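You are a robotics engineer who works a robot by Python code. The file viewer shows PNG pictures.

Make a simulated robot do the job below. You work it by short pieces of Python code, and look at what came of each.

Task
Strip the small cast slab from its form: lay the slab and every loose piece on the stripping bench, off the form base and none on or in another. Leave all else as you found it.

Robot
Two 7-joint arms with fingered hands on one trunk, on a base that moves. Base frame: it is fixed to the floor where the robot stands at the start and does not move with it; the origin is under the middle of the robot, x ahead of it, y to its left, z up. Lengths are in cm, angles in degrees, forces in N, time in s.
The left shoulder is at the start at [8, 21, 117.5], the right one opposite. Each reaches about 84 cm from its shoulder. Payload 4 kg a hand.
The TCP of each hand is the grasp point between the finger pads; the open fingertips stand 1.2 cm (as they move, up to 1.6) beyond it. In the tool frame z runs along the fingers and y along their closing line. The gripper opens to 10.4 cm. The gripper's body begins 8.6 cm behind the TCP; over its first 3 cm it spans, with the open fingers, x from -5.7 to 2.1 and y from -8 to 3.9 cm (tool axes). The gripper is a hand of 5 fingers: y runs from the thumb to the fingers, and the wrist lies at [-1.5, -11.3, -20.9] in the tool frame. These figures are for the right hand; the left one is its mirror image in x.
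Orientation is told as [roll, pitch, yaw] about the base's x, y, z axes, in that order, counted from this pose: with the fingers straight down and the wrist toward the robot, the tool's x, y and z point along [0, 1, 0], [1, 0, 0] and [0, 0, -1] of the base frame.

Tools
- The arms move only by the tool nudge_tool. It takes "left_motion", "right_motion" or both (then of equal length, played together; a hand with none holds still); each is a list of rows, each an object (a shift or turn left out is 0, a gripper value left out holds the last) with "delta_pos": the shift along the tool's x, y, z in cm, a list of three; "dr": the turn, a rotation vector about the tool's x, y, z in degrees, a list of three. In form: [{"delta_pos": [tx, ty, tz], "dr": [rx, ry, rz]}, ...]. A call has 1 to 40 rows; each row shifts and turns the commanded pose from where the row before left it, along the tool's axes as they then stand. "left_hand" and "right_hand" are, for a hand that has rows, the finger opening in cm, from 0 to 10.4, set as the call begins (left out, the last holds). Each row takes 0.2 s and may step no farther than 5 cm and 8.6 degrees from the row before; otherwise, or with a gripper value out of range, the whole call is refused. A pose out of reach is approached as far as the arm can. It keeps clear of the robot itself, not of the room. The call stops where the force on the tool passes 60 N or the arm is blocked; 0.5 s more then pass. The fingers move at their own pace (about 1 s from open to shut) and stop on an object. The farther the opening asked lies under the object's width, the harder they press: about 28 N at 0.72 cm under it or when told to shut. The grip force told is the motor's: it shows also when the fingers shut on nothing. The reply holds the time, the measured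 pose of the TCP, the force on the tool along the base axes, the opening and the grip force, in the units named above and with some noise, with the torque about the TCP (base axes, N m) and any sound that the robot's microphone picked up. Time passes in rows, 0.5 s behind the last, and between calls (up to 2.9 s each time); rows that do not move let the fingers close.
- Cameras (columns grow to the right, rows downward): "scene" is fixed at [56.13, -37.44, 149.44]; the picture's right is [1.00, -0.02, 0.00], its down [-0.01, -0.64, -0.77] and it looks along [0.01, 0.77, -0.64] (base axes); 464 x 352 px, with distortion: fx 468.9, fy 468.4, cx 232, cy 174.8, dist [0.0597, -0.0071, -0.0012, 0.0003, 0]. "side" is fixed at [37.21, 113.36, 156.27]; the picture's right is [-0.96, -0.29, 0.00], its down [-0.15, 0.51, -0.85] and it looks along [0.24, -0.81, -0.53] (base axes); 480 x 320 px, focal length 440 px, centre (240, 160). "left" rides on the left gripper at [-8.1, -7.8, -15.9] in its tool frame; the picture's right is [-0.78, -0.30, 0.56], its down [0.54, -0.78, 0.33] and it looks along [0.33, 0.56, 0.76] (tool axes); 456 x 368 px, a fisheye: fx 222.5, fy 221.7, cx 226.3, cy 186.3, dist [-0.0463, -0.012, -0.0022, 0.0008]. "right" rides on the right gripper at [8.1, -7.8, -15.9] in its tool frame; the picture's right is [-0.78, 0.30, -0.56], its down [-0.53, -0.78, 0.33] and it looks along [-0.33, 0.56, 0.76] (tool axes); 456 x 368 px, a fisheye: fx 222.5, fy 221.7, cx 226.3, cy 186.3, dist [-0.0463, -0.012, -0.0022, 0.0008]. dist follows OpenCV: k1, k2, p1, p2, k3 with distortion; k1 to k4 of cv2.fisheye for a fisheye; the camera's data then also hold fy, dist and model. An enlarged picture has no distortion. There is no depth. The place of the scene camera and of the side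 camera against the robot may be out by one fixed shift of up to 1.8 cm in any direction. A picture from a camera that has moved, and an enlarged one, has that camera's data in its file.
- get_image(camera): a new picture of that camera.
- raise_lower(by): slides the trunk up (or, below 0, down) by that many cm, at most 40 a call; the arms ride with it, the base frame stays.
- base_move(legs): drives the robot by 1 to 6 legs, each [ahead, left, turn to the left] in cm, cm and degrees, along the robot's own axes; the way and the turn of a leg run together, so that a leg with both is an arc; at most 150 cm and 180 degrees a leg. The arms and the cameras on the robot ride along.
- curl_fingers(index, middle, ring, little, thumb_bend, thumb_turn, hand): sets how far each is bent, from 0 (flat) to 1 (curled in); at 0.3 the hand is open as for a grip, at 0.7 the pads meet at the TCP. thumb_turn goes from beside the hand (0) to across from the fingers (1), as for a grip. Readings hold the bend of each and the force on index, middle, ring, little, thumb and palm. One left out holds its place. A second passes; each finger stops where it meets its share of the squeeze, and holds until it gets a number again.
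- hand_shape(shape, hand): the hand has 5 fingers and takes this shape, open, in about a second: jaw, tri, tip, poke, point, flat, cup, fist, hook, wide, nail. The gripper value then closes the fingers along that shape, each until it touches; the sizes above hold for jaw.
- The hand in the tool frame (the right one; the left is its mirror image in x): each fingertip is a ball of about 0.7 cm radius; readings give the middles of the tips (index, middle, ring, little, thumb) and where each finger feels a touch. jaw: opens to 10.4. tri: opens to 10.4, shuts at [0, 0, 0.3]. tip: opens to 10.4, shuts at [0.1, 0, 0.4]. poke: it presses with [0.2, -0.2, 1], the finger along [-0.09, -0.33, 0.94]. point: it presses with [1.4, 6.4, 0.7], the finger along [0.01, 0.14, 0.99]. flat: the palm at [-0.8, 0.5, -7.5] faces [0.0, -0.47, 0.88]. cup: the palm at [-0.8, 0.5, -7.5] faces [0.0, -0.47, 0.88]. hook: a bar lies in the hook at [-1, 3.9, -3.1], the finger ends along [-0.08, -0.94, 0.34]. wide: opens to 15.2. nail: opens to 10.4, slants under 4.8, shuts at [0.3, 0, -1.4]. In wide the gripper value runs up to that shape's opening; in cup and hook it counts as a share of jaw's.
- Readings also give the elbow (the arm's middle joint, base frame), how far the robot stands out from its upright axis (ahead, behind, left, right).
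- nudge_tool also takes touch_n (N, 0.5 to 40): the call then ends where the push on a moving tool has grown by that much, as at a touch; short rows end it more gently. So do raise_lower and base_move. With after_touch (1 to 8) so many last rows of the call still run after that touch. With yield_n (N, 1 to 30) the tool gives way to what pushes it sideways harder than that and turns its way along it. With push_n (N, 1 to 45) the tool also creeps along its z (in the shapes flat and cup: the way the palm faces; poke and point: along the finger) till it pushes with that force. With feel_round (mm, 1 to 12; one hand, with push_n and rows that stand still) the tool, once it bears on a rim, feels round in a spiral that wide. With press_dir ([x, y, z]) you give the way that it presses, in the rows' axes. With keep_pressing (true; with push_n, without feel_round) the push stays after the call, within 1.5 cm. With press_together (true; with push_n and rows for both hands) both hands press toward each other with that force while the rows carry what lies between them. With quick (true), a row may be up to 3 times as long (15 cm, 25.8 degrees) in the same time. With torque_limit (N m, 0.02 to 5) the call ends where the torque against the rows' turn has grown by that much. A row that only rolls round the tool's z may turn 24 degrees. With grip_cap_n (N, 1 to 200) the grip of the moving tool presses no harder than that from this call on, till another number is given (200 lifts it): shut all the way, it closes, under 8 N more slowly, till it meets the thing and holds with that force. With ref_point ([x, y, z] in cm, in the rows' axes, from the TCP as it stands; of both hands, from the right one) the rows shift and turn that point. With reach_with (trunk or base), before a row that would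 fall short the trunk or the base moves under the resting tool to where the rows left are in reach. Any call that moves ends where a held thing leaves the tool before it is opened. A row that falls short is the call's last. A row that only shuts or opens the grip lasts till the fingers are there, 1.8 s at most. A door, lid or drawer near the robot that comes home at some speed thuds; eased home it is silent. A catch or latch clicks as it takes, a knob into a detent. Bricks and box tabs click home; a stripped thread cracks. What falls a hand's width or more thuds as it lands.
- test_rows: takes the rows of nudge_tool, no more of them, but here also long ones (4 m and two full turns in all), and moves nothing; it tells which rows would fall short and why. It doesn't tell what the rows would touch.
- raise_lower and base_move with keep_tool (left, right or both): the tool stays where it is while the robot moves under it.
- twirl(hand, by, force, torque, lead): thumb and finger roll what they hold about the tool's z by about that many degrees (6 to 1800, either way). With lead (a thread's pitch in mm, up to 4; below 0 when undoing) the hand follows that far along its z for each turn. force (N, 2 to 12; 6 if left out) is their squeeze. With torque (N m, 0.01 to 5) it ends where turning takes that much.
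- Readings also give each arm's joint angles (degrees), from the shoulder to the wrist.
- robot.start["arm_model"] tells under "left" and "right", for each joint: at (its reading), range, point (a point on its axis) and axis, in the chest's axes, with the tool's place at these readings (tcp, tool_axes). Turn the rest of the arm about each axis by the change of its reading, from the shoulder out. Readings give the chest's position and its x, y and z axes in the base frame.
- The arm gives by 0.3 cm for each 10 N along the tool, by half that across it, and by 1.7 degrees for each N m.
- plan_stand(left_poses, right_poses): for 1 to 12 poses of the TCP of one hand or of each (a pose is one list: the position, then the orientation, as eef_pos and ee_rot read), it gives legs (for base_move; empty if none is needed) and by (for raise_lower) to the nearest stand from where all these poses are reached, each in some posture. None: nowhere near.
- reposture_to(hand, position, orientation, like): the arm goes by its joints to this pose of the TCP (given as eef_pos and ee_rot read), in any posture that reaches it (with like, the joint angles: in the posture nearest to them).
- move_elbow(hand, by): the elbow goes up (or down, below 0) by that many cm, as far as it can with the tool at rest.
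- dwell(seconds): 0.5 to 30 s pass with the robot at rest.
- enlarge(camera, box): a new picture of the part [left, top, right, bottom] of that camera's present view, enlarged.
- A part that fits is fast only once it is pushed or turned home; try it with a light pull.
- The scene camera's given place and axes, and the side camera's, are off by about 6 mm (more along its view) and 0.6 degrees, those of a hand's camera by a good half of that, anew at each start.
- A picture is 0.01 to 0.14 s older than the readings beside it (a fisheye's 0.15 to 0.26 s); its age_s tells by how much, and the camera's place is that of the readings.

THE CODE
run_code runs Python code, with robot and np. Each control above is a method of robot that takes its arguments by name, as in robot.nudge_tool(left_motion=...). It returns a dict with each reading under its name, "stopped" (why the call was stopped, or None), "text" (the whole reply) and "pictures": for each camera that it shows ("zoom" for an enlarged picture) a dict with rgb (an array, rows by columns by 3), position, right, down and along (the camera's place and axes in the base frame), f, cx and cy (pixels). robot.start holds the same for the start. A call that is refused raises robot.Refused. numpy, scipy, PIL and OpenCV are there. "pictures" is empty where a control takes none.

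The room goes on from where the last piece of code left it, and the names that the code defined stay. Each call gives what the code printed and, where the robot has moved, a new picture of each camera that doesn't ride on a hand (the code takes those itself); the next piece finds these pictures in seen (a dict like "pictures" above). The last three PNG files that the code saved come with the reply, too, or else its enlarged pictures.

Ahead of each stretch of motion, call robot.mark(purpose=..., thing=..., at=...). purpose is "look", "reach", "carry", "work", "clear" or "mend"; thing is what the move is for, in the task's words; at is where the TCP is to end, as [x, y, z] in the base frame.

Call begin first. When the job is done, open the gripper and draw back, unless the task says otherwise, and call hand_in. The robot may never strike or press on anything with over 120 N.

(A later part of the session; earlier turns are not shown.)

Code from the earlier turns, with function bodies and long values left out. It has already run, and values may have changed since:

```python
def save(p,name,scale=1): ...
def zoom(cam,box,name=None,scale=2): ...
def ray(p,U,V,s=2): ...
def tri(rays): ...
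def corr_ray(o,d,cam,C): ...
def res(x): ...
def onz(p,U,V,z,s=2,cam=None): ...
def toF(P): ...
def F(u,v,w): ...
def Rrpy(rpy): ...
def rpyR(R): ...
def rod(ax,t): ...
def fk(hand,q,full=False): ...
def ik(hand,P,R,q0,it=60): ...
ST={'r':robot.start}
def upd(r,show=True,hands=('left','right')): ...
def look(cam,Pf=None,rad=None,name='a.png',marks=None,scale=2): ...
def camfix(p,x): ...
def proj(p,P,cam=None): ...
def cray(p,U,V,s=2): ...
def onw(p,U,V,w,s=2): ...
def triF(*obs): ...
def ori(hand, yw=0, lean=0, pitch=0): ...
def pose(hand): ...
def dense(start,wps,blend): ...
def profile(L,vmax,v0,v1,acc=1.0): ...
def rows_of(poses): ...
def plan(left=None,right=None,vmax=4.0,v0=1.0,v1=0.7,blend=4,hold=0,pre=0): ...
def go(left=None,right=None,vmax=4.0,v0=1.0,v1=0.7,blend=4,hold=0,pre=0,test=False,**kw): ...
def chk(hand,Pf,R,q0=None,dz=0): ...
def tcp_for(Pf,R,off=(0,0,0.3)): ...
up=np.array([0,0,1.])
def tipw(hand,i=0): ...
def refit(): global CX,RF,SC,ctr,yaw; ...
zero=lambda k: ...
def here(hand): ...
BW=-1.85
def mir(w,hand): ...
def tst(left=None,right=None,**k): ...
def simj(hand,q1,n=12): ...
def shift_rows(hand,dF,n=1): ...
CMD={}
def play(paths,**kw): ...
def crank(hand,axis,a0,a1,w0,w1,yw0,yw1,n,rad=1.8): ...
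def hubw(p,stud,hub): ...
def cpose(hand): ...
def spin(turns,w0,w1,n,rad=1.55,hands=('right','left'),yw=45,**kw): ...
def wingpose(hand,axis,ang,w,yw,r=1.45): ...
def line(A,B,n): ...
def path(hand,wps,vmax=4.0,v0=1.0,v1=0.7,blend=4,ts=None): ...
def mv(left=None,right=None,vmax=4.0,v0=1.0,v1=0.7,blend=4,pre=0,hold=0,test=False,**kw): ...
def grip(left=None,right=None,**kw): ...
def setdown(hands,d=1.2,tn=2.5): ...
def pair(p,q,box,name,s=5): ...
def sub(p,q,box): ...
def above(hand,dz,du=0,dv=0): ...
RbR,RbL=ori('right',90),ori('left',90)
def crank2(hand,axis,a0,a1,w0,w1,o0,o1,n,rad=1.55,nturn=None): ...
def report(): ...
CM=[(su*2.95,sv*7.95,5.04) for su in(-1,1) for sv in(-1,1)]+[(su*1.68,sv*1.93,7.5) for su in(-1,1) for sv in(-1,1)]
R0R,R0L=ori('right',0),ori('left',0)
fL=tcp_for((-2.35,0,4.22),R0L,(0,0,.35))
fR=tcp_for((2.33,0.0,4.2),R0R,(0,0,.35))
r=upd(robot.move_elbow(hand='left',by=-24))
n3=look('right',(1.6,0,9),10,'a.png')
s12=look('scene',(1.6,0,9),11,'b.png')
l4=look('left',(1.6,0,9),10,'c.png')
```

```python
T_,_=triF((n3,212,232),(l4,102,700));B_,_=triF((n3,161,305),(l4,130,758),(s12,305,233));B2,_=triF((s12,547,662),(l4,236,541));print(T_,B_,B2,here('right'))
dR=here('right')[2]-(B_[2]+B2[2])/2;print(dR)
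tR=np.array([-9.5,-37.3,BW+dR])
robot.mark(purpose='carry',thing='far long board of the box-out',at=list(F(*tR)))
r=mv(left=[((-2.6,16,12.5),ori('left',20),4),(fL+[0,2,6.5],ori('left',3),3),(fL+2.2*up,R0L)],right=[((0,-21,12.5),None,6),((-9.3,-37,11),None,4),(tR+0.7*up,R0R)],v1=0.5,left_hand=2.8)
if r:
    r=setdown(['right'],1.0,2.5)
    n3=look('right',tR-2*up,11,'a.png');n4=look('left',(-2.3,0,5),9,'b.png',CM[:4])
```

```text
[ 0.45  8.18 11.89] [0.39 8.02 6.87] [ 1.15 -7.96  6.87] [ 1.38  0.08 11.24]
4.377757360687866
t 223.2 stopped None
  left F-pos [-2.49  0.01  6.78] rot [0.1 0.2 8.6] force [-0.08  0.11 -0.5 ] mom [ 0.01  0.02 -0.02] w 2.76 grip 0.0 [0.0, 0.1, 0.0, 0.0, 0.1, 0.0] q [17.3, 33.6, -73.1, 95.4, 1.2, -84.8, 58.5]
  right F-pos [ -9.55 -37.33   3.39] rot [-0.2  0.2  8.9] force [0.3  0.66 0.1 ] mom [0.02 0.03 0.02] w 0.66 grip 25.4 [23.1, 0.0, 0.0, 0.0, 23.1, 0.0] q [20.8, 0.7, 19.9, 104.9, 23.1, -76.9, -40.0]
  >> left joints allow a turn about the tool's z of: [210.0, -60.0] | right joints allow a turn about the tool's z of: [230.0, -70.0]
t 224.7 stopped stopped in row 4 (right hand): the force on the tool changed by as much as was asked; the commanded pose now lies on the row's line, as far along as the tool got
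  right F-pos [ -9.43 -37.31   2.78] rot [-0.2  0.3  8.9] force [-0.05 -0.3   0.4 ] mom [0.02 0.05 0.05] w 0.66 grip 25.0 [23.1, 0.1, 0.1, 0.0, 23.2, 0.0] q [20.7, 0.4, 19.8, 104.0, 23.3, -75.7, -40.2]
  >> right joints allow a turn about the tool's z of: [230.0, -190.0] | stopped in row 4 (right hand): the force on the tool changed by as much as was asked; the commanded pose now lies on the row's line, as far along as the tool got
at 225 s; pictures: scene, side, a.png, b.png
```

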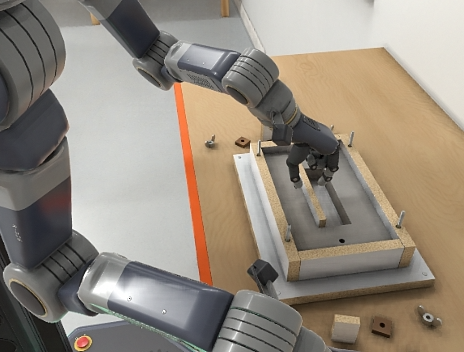

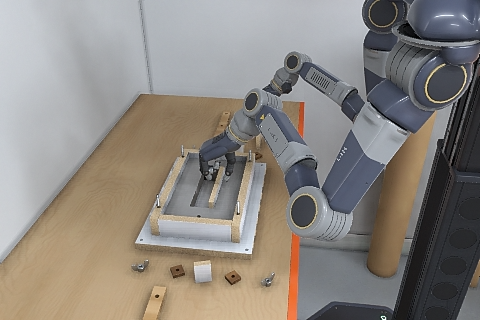

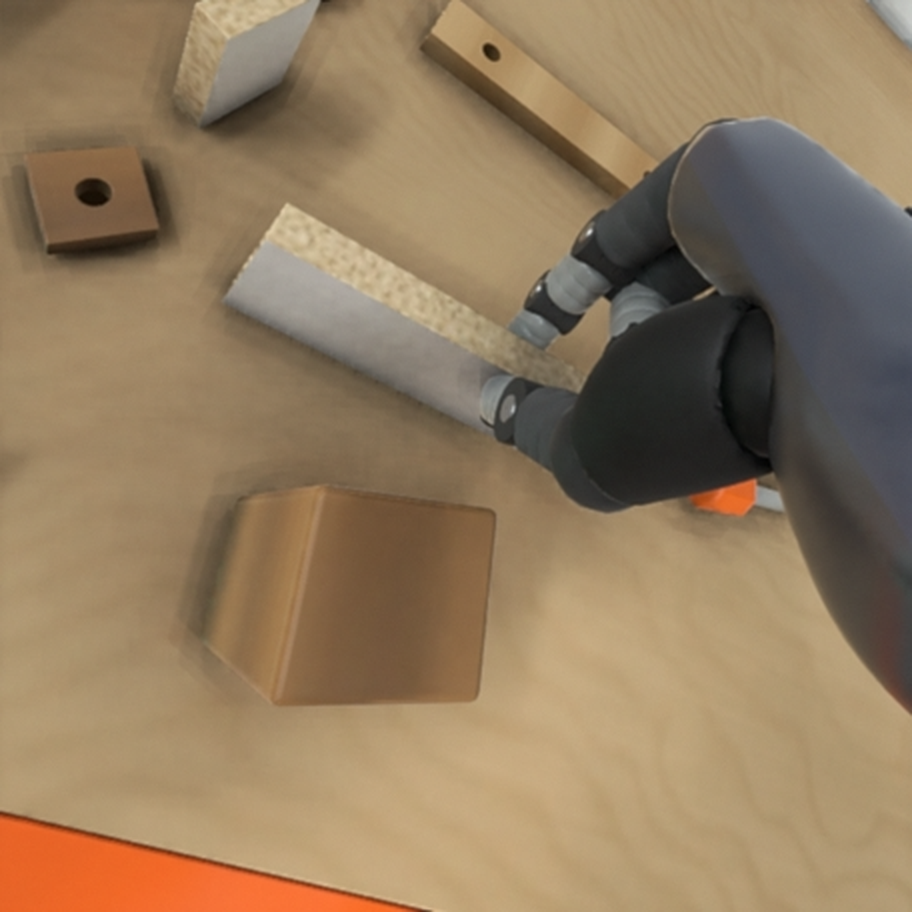

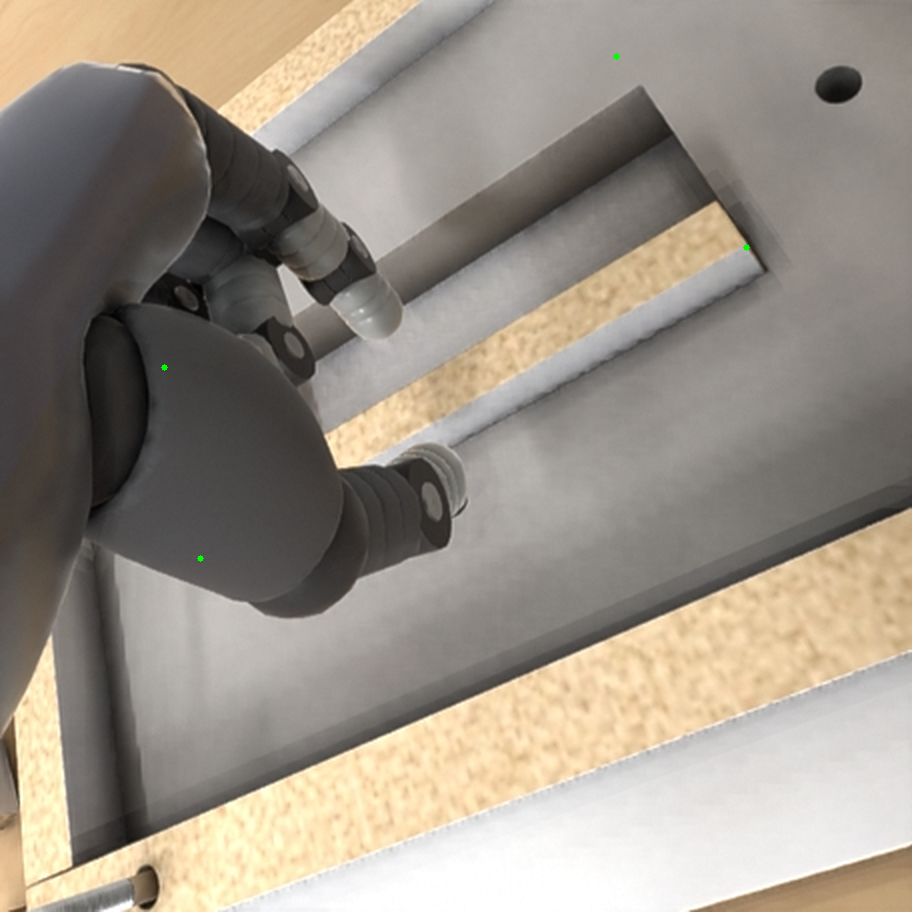

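```python
print(here('left')[0] if isinstance(here('left'),tuple) else here('left'))
```

```text
[-2.46 -0.03  6.81]
at 225 s; pictures: none, as the robot has not moved
```

```python
look('scene',name='a.png');look('side',name='b.png');look('left',name='c.png')
print(here('right'),here('left'))
r=ST['r'];print(r['left_joint angles'],r['right_joint angles'],r['left_width'],r['right_width'])
```

```text
[ -9.43 -37.31   2.78] [-2.46 -0.03  6.81]
[17.2, 33.7, -73.0, 95.4, 1.3, -84.8, 58.5] [20.7, 0.4, 19.8, 104.0, 23.3, -75.7, -40.2] 2.76 0.66
at 225 s; pictures: a.png, b.png, c.png
```

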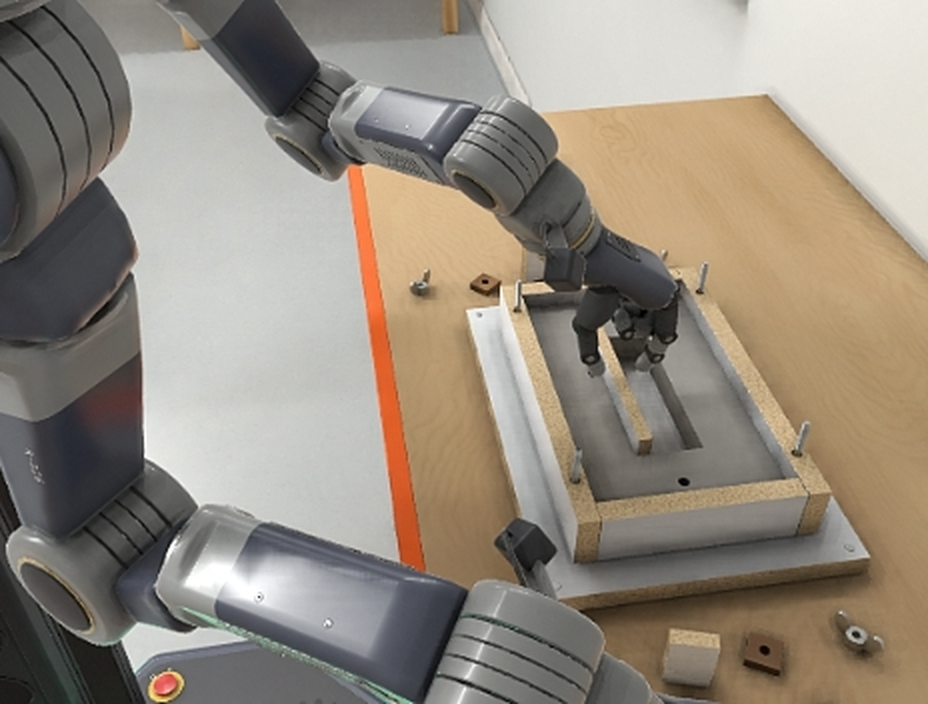

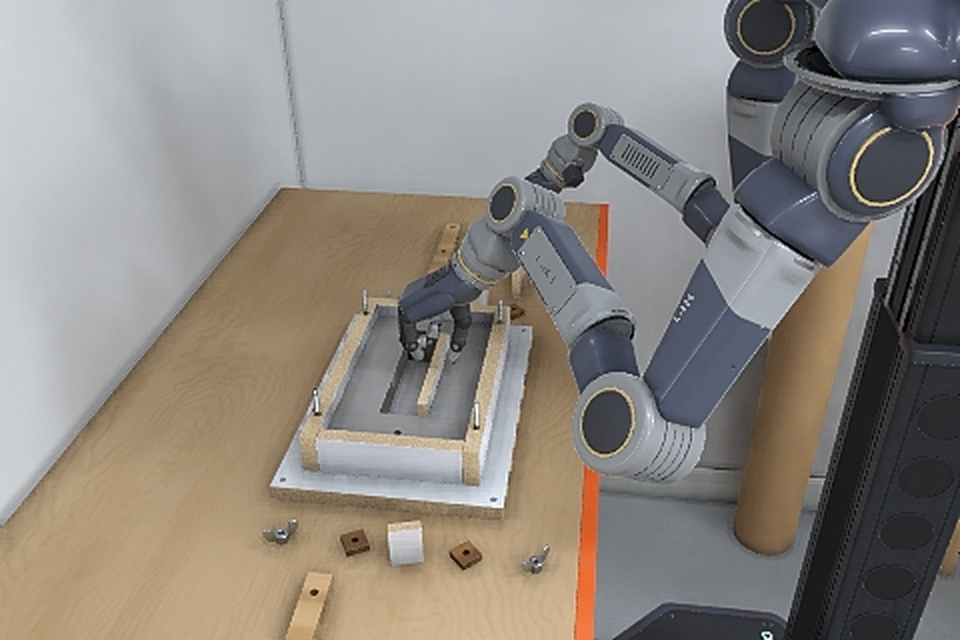

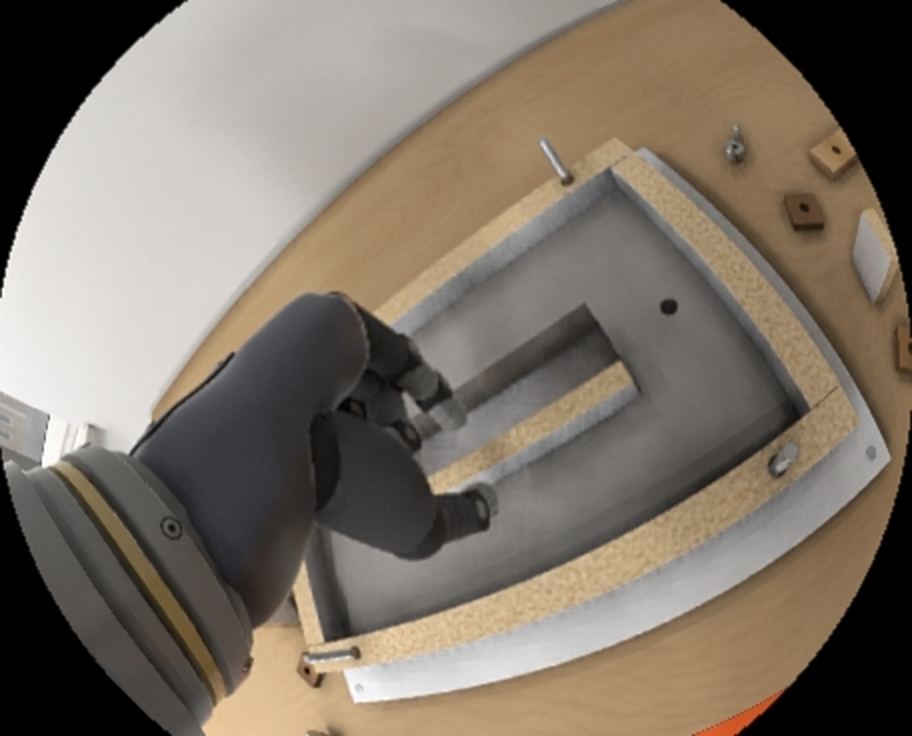

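```python
fL=tcp_for((-2.38,0,4.2),R0L,(0,0,.35));print(fL)
robot.mark(purpose='reach',thing='near long core board',at=list(F(*fL)))
r=mv(left=[(fL,R0L)],right=[(above('right',0.001),None)],vmax=0.6,v0=0.5,v1=0.4,touch_n=5,right_hand=3.6)
look('left',(-2.4,0,4.5),7,name='a.png');look('right',(-9.4,-37.3,2),12,name='b.png')
```

```text
[-2.38  0.    4.55]
t 226.1 stopped None
  left F-pos [-2.35 -0.04  4.65] rot [0.1 0.2 8.6] force [-0.47 -0.43  0.3 ] mom [ 0.02  0.01 -0.01] w 2.76 grip 0.1 [0.0, 0.0, 0.0, 0.1, 0.0, 0.0] q [18.1, 31.5, -74.3, 92.7, -0.8, -81.1, 58.8]
  right F-pos [ -9.44 -37.32   2.78] rot [-0.2  0.3  8.9] force [-0.88 -0.47  0.  ] mom [-0.02  0.   -0.01] w 3.61 grip 0.0 [0.0, 0.0, 0.0, 0.1, 0.0, 0.0] q [20.7, 0.4, 19.8, 104.0, 23.3, -75.7, -40.3]
  >> left joints allow a turn about the tool's z of: [210.0, -70.0] | right joints allow a turn about the tool's z of: [230.0, -190.0]
at 226 s; pictures: scene, side, a.png, b.png
```

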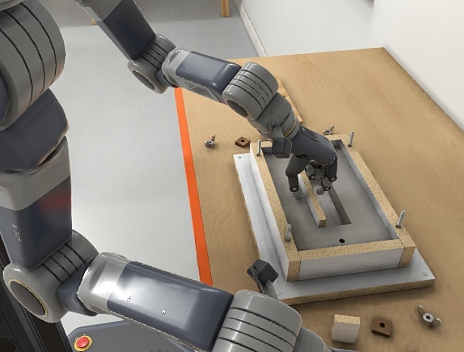

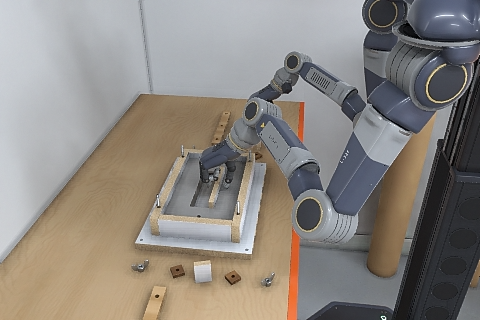

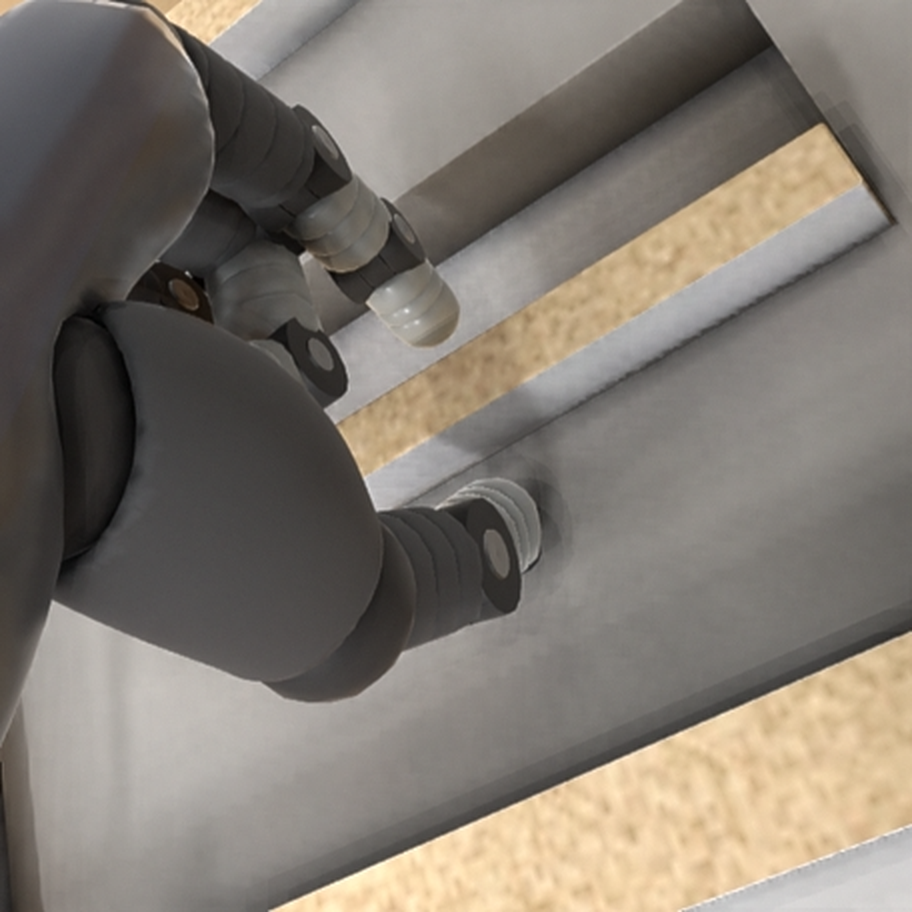

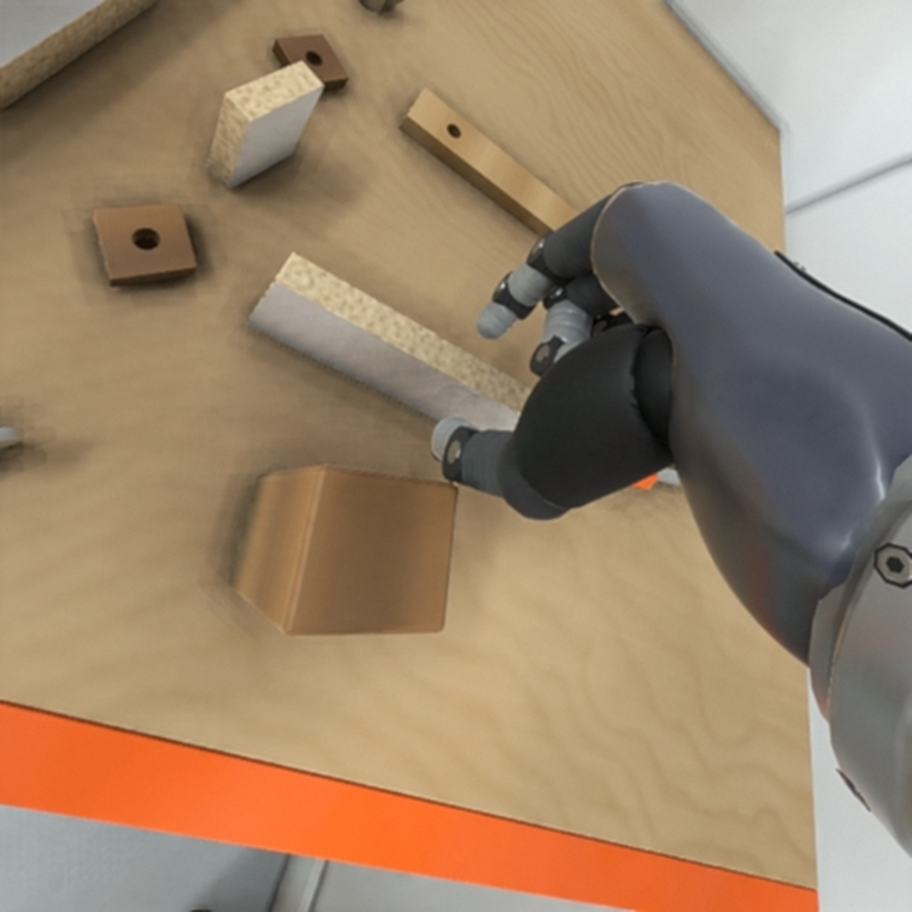

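```python
robot.mark(purpose='work',thing='near long core board',at=list(F(-1.5,0,4.6)))
pR=cpose('right');pL=cpose('left')
r=play({'left':[pL]*7,'right':[(pR[0]+np.array([0,0,z]),pR[1]) for z in (0,0.4,1.2,2.2,3.2,3.8,4.0)]},left_hand=0,grip_cap_n=25)
if 0.3<r['left_width']<1.4:
    r=mv(left=[(above('left',0.05,du=0.9),None)],vmax=0.2,v0=0.2,v1=0.2,touch_n=22)
look('left',(-2.4,0,4.5),10,name='a.png')
```

```text
t 227.8 stopped None
  left F-pos [-2.41 -0.17  4.64] rot [0.1 0.1 8.7] force [0.8  0.59 0.  ] mom [-0.01 -0.05  0.04] w 0.49 grip 25.3 [24.5, 0.0, 0.0, 0.1, 22.9, 0.0] q [18.0, 31.5, -74.3, 92.6, -1.0, -81.0, 59.0]
  right F-pos [ -9.51 -37.29   6.68] rot [-0.2  0.2  8.9] force [-0.36  0.26  0.3 ] mom [ 0.01  0.01 -0.03] w 3.6 grip 0.1 [0.0, 0.1, 0.0, 0.2, 0.1, 0.0] q [21.1, 3.4, 20.1, 109.4, 22.1, -83.6, -38.0]
  >> left joints allow a turn about the tool's z of: [210.0, -70.0] | right joints allow a turn about the tool's z of: [230.0, -60.0]
t 229.1 stopped None
  left F-pos [-1.58 -0.1   4.63] rot [0.1 0.2 8.6] force [-0.05 -0.3   0.3 ] mom [ 0.    0.02 -0.01] w 0.48 grip 25.2 [23.4, 0.0, 0.0, 0.1, 23.4, 0.0] q [17.1, 32.6, -73.2, 91.1, 0.2, -80.3, 58.5]
  >> left joints allow a turn about the tool's z of: [200.0, -70.0]
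at 229 s; pictures: scene, side, a.png
```

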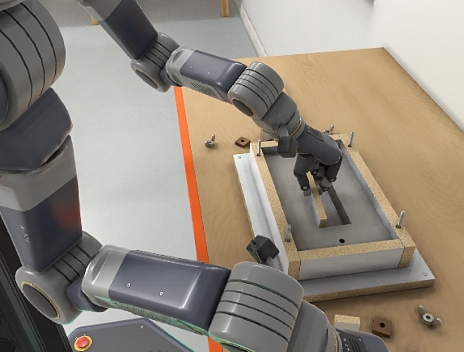

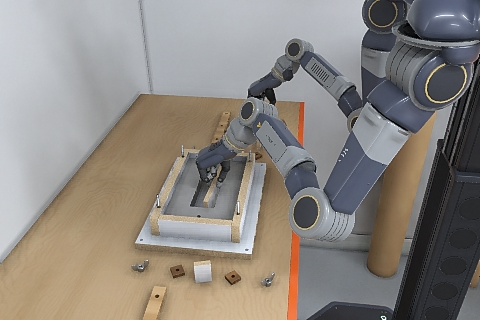

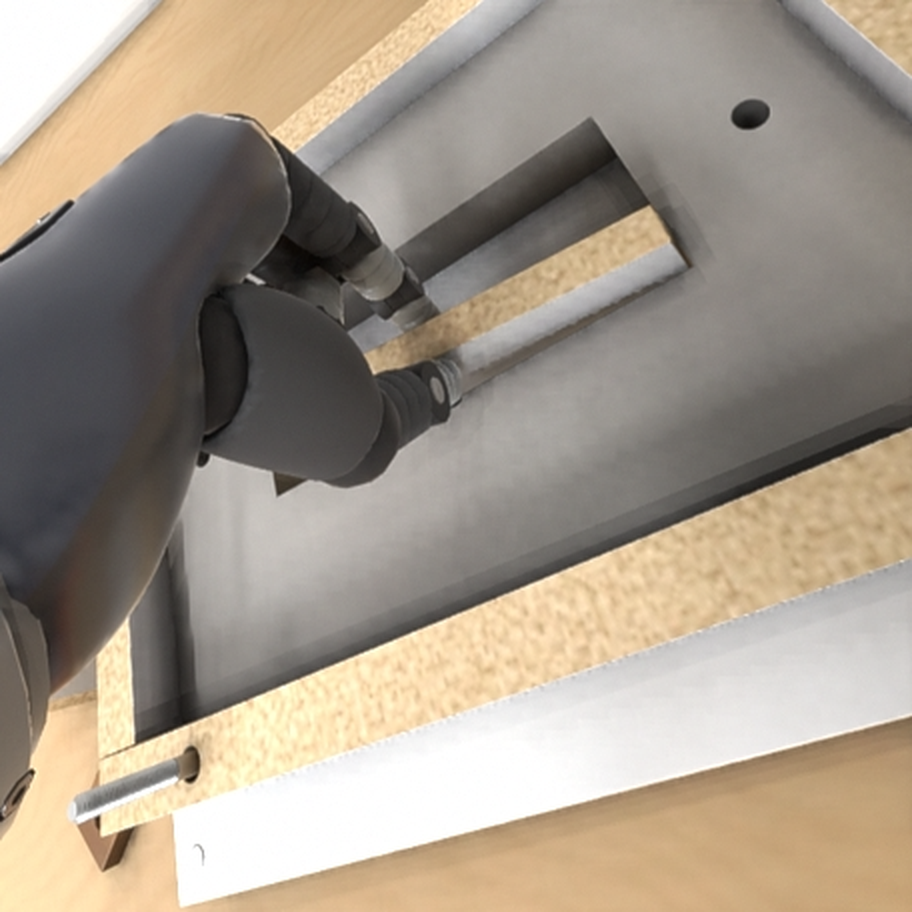

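```python
look('left',(-1.5,0,4.5),3.5,name='a.png');look('side',(-1.5,2,4.5),9,name='b.png');look('scene',(-1.5,-2,4.5),9,name='c.png')
print(ST['r']['text'])
```

```text
t: 229.1
left_eef_pos: [70.96, 25.87, 91.57]
left_ee_rot: [0.1, 0.2, 8.6]
left_wrist_force: [0.0, -0.3, 0.3]
left_moment: [0.0, 0.02, -0.01]
left_width: 0.48
left_finger_force: 25.2
left_shape: tip
left_bend: [0.68, 1.0, 1.0, 1.0, 0.66, 1.0]
left_finger forces: [23.4, 0.0, 0.0, 0.1, 23.4, 0.0]
left_fingertips: [[-0.13, 0.87, 0.46], [0.84, -0.21, -5.91], [2.47, -0.56, -6.57], [3.65, -0.51, -7.08], [0.04, -1.13, 0.18]]
left_touch: [[-0.11, 0.45, 0.38], -, -, -, [0.0, -0.69, 0.27]]
left_joint angles: [17.1, 32.6, -73.2, 91.1, 0.2, -80.3, 58.5]
left_elbow: [41.64, 48.67, 105.92]
right_eef_pos: [68.79, -12.1, 93.6]
right_ee_rot: [-0.2, 0.2, 8.9]
right_wrist_force: [-0.3, -0.4, -0.4]
right_moment: [0.01, -0.02, 0.03]
right_width: 3.6
right_finger_force: 0.0
right_shape: tip
right_bend: [0.56, 0.93, 0.95, 0.96, 0.55, 1.0]
right_finger forces: [0.0, 0.0, 0.1, 0.1, 0.1, 0.0]
right_fingertips: [[0.0, 2.49, 0.37], [-0.85, -0.44, -4.66], [-2.49, -0.71, -5.58], [-3.58, -0.79, -6.23], [-0.05, -2.63, 0.42]]
right_joint angles: [21.1, 3.4, 20.1, 109.4, 22.1, -83.6, -38.0]
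right_elbow: [35.23, -0.71, 101.47]
left joints allow a turn about the tool's z of: [200.0, -70.0]
trunk travel left (down, up): [-68.9, 15.1]
robot x, y, heading: [23.65, 18.02, 9.3]
stands out: [52.3, 27.0, 34.1, 43.3]
chest position: [23.96, 18.1, 131.34]
chest axes: [[0.9874, 0.1584, -0.002], [-0.1584, 0.9874, 0.0005], [0.0021, -0.0002, 1.0]]
at 229 s; pictures: a.png, b.png, c.png
```

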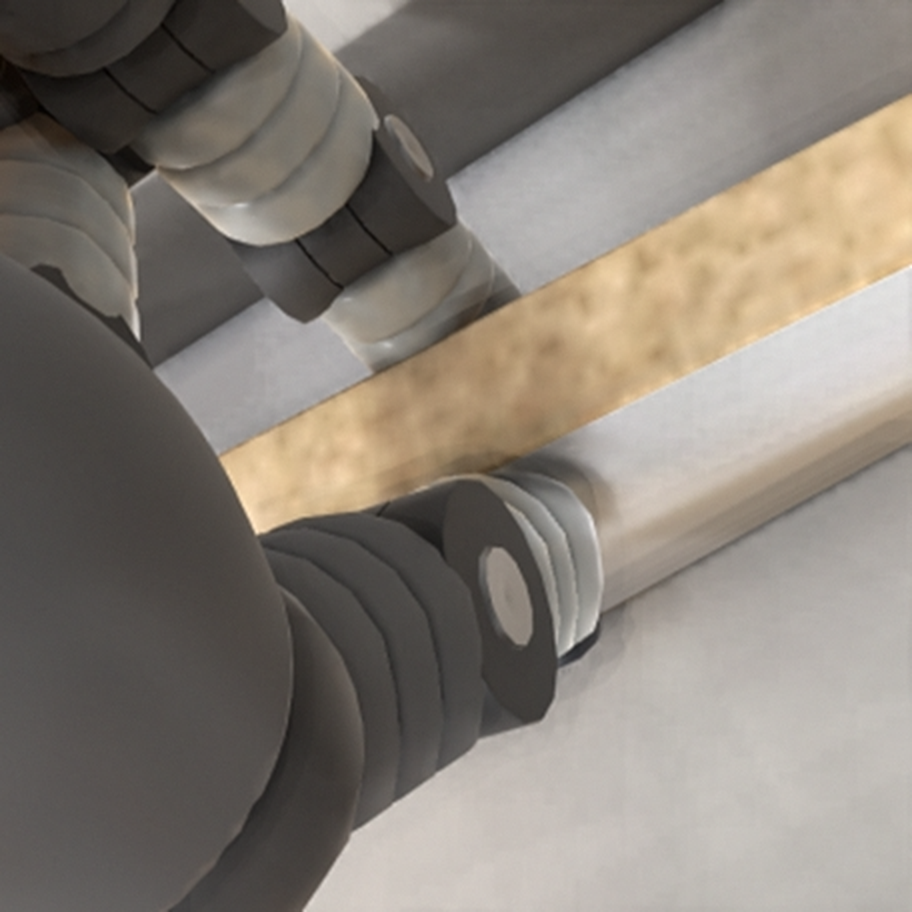

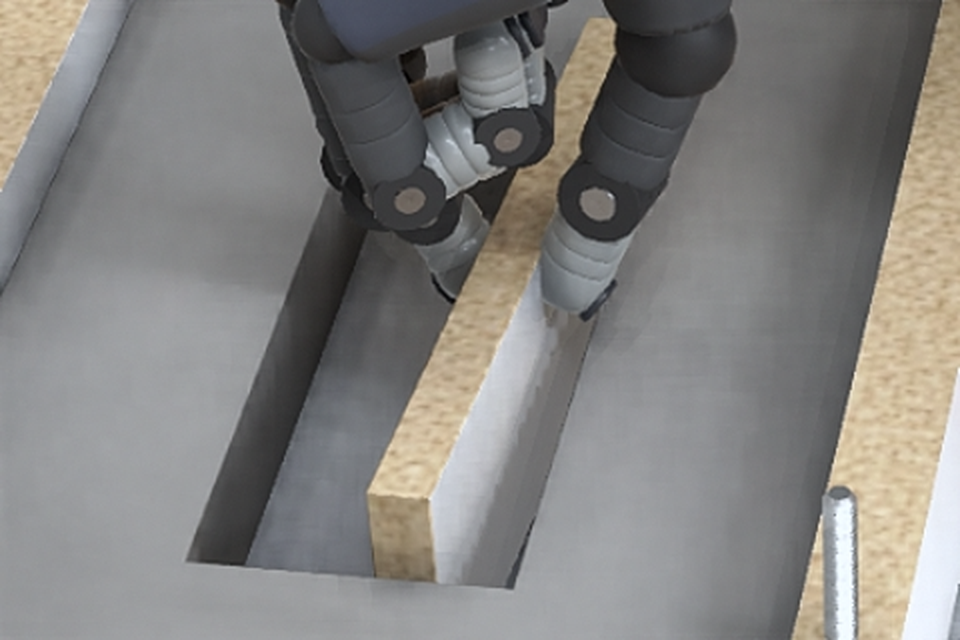

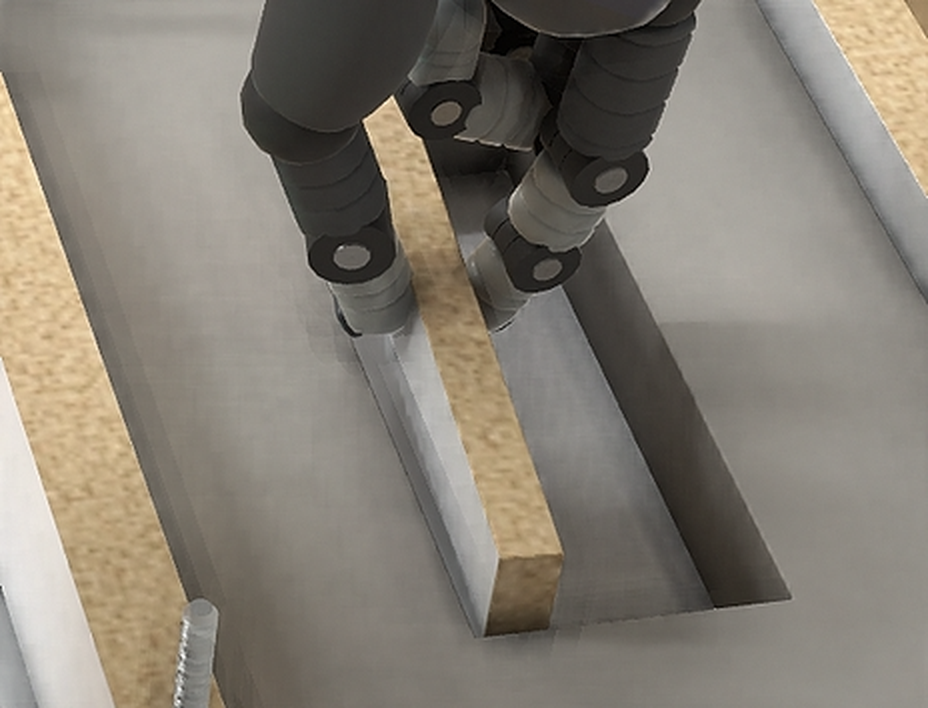

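```python
robot.mark(purpose='carry',thing='near long core board',at=list(F(-9.5,37.3,2.8)))
r=mv(left=[(above('left',4.0),None)],vmax=0.8,v0=0.3,v1=0.8,touch_n=10)
look('side',(-1.5,2,6.5),14,name='b.png');look('left',name='a.png')
```

```text
t 231.2 stopped None
  left F-pos [-1.48 -0.16  8.64] rot [0.1 0.2 8.6] force [ 0.11  0.69 -0.3 ] mom [0.02 0.02 0.01] w 0.48 grip 24.8 [24.2, 0.1, 0.0, 0.0, 24.1, 0.1] q [15.5, 36.6, -70.8, 95.5, 3.8, -86.8, 57.9]
  >> left joints allow a turn about the tool's z of: [210.0, -50.0]
at 231 s; pictures: scene, side, b.png, a.png
```

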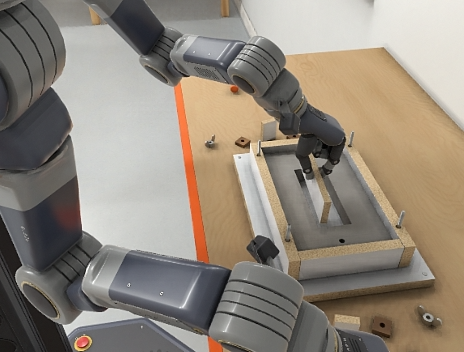

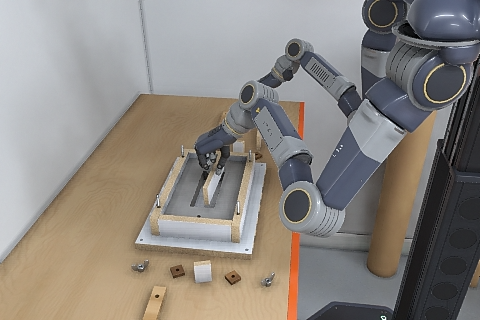

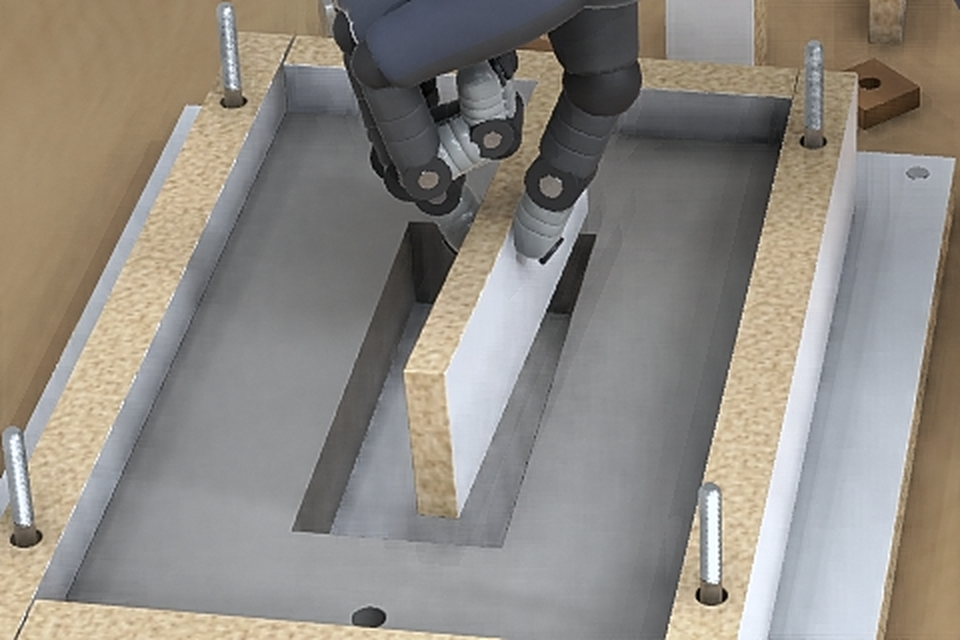

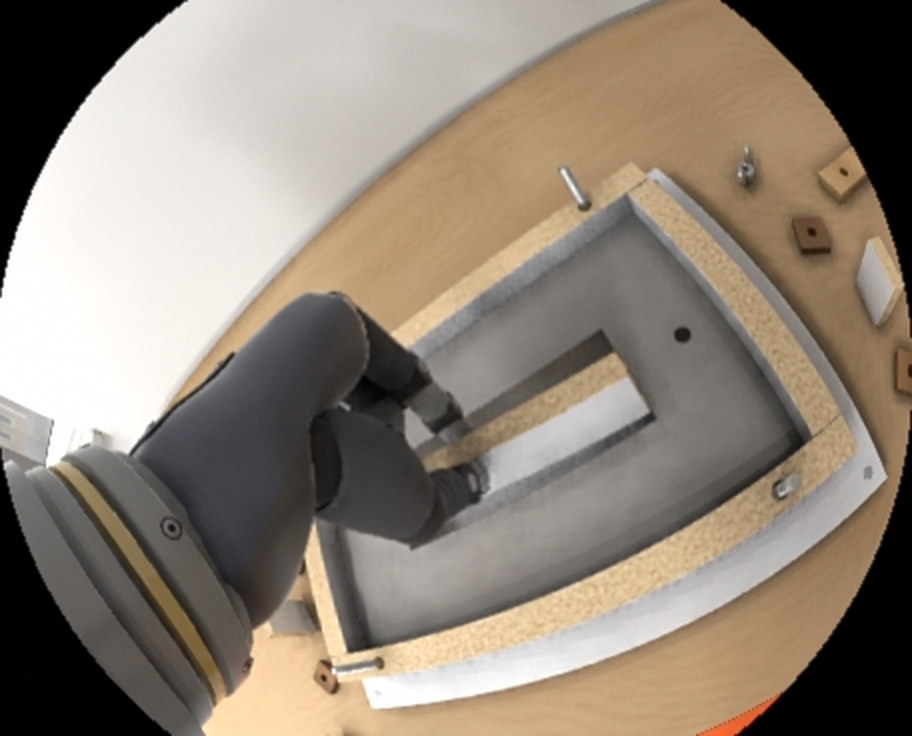

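```python
eR=tcp_for((0,-14.97,4.25),RbR,(0,0,.35));eL=tcp_for((0,14.97,4.25),RbL,(0,0,.35));print(eR,eL)
robot.mark(purpose='carry',thing='near long core board',at=list(F(-9.5,37.3,2.8)))
wl=[((-1.5,0,11.3),None,2),((-1.5,19,11.3),None),((-9.5,37.3,9.5),None),((-9.5,37.3,3.5),None)]
wr=[((-6,-29,8.5),ori('right',30)),((0,-17.5,8.0),RbR,2),(eR+2.2*up,RbR)]
r=mv(left=wl,right=wr,vmax=3.5,v0=0.8,v1=0.6)
look('right',(0,-15,5),9,name='a.png',marks=[(u,v,5.04) for u in(-8.45,0,8.45) for v in(-14,-15.9)]);look('left',name='b.png')
```

```text
[  0.   -14.97   4.6 ] [-0.   14.97  4.6 ]
t 235.9 stopped None
  left F-pos [-9.59 37.4   3.46] rot [0.1 0.2 8.6] force [-0.27  0.24 -0.4 ] mom [-0.   -0.01  0.  ] w 0.49 grip 25.1 [24.1, 0.0, 0.0, 0.1, 24.0, 0.0] q [108.0, 7.4, -71.8, 103.3, 28.1, -74.8, -34.9]
  right F-pos [  0.11 -14.97   6.81] rot [ 0.1 -0.1 98.6] force [-0.94 -0.16  0.2 ] mom [-0.02  0.02  0.02] w 3.6 grip 0.0 [0.0, 0.0, 0.1, 0.1, 0.0, 0.0] q [7.0, 32.4, -0.1, 72.6, 38.6, -105.6, -85.7]
  >> left joints allow a turn about the tool's z of: [180.0, -60.0] | right joints allow a turn about the tool's z of: [270.0, -120.0]
at 236 s; pictures: scene, side, a.png, b.png
```

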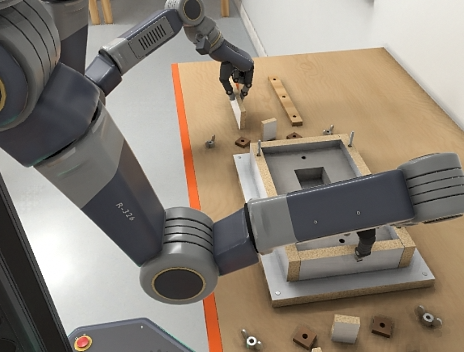

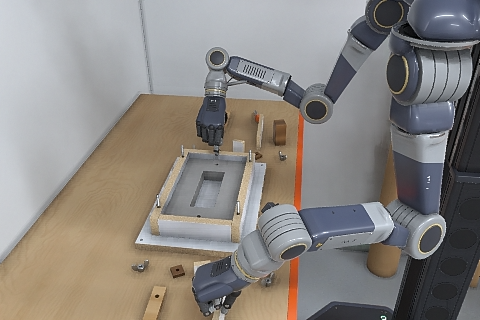

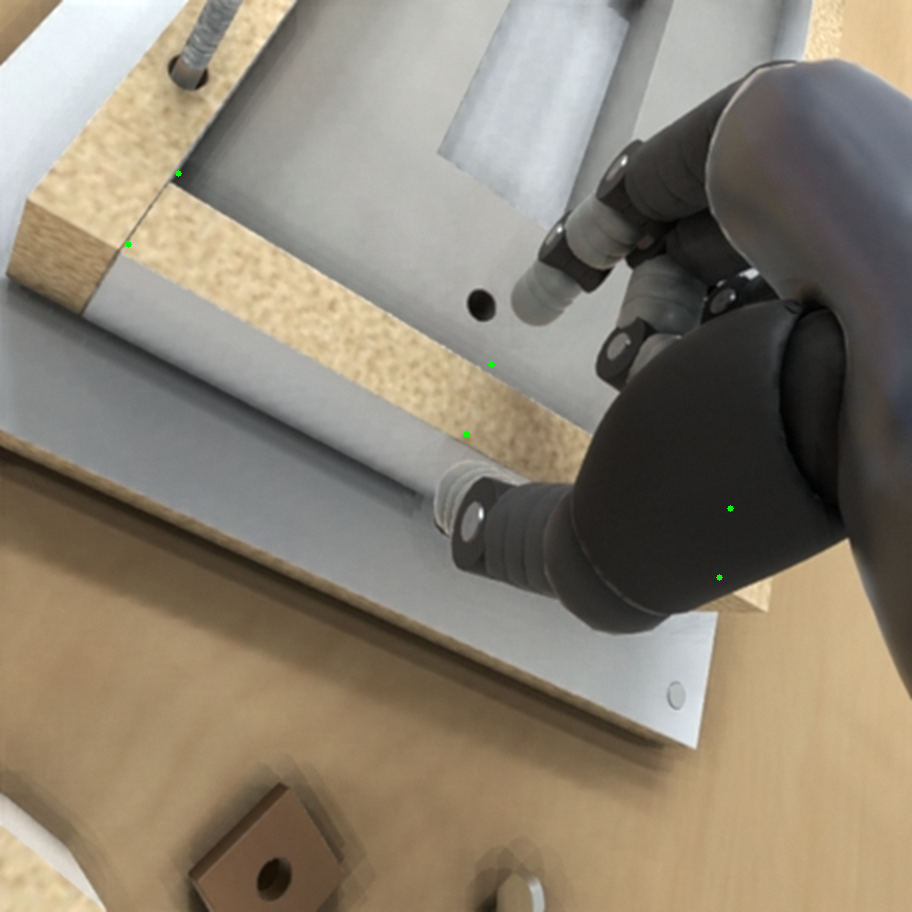

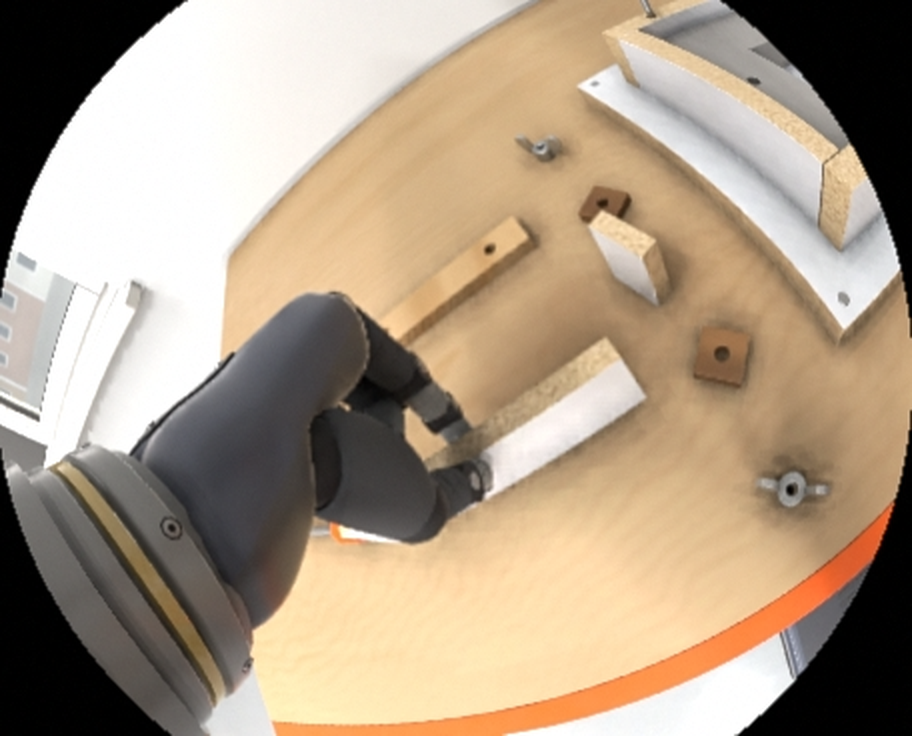

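```python
r=setdown(['left'],1.2,2.5)
look('scene',(-9,42,0),14,name='a.png');look('left',(-9.5,31,0),8,name='b.png')
```

```text
t 237.5 stopped stopped in row 5 (left hand): the force on the tool changed by as much as was asked; the commanded pose now lies on the row's line, as far along as the tool got
  left F-pos [-9.58 37.45  2.74] rot [0.1 0.2 8.6] force [ 0.54  0.22 -0.6 ] mom [ 0.02 -0.01  0.03] w 0.49 grip 25.5 [24.2, 0.1, 0.0, 0.0, 24.1, 0.1] q [99.4, 3.7, -60.5, 102.5, 26.1, -75.1, -38.8]
  >> left joints allow a turn about the tool's z of: [180.0, -60.0] | stopped in row 5 (left hand): the force on the tool changed by as much as was asked; the commanded pose now lies on the row's line, as far along as the tool got
at 237 s; pictures: scene, side, a.png, b.png
```

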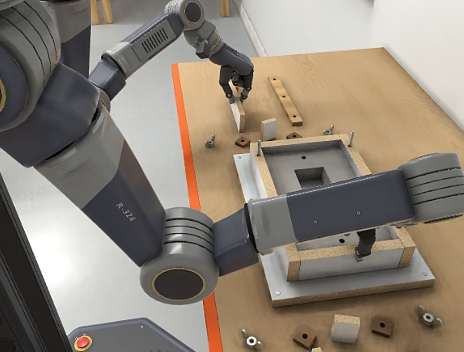

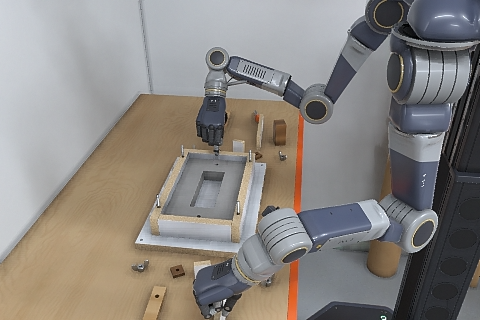

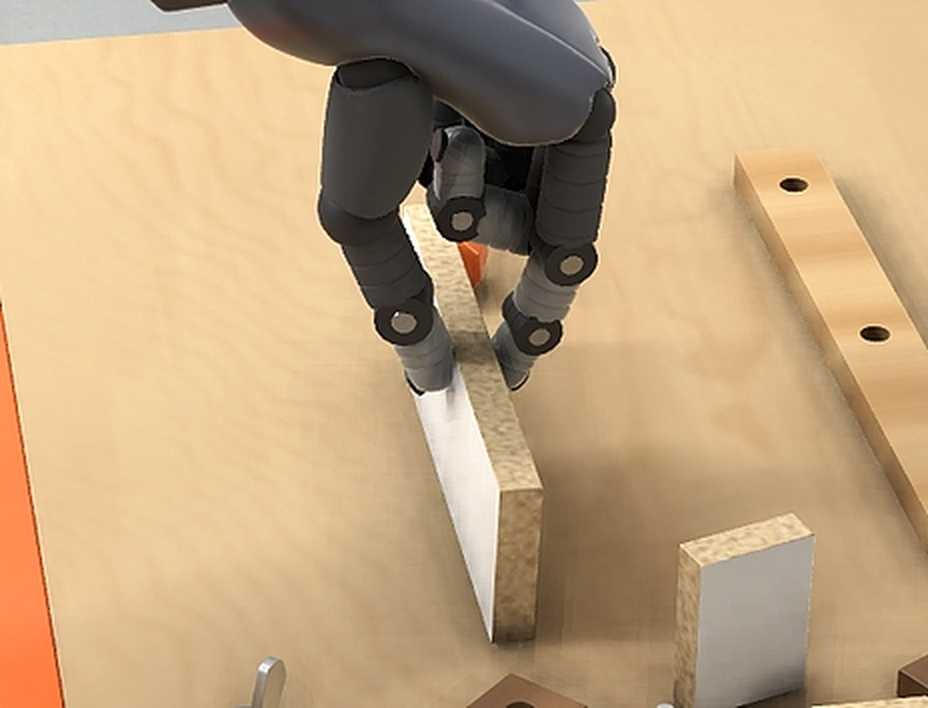

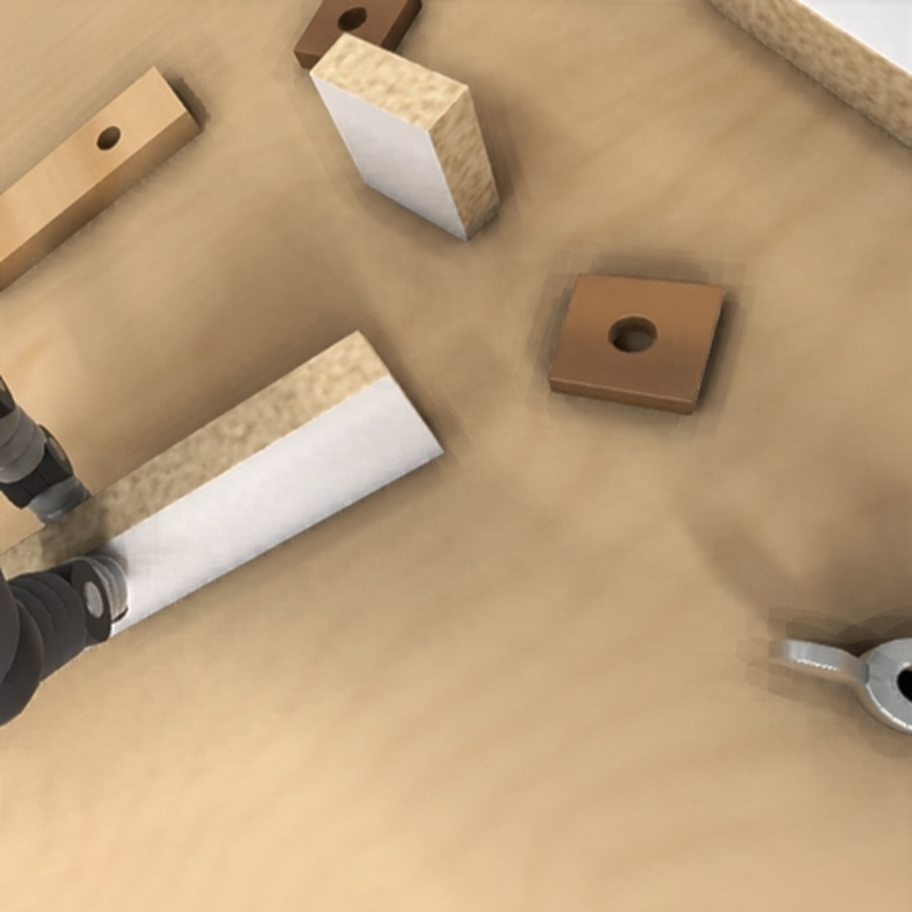

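```python
eR=np.array([-0.05,-15.03,4.6])
robot.mark(purpose='reach',thing='end walls of the form',at=list(F(*eR)))
r=mv(left=[(above('left',0.001),None)],right=[(eR,RbR)],vmax=0.6,v0=0.5,v1=0.4,touch_n=5,left_hand=3.6)
wl=[(above('left',4.5),None,2),((-5,28,8.0),ori('left',35)),((0,17.5,7.8),RbL,2),(eL+2.2*up,RbL)]
r=mv(left=wl,vmax=3.5,v0=0.8,v1=0.7)
look('left',(0,15,5),9,name='a.png',marks=[(u,v,5.04) for u in(-8.45,0,8.45) for v in(14,15.9)]);look('right',(0,-15,5),7,name='b.png')
```

```text
t 238.9 stopped None
  left F-pos [-9.58 37.45  2.76] rot [0.1 0.2 8.6] force [-0.44 -0.24  0.4 ] mom [0.02 0.01 0.02] w 3.88 grip 0.0 [0.0, 0.1, 0.1, 0.0, 0.0, 0.0] q [99.5, 3.8, -60.6, 102.5, 26.2, -75.1, -38.8]
  right F-pos [ -0.04 -15.     4.52] rot [ 0.1 -0.1 98.6] force [-0.65 -0.3   0.4 ] mom [-0.03 -0.02 -0.01] w 3.6 grip 0.0 [0.0, 0.1, 0.0, 0.1, 0.1, 0.1] q [7.2, 31.1, -0.4, 70.3, 38.1, -102.8, -88.0]
  >> left joints allow a turn about the tool's z of: [180.0, -60.0] | right joints allow a turn about the tool's z of: [270.0, -110.0]
t 243.2 stopped None
  left F-pos [ 0.16 14.88  7.06] rot [ -0.1   0.2 -80.9] force [-0.43 -0.84 -0.1 ] mom [ 0.    0.02 -0.02] w 3.94 grip 0.0 [0.0, 0.0, 0.0, 0.0, 0.0, 0.0] q [39.5, 45.3, -58.6, 71.5, 73.2, -86.9, -73.5]
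  >> left joints allow a turn about the tool's z of: [110.0, -160.0]
at 243 s; pictures: scene, side, a.png, b.png
```

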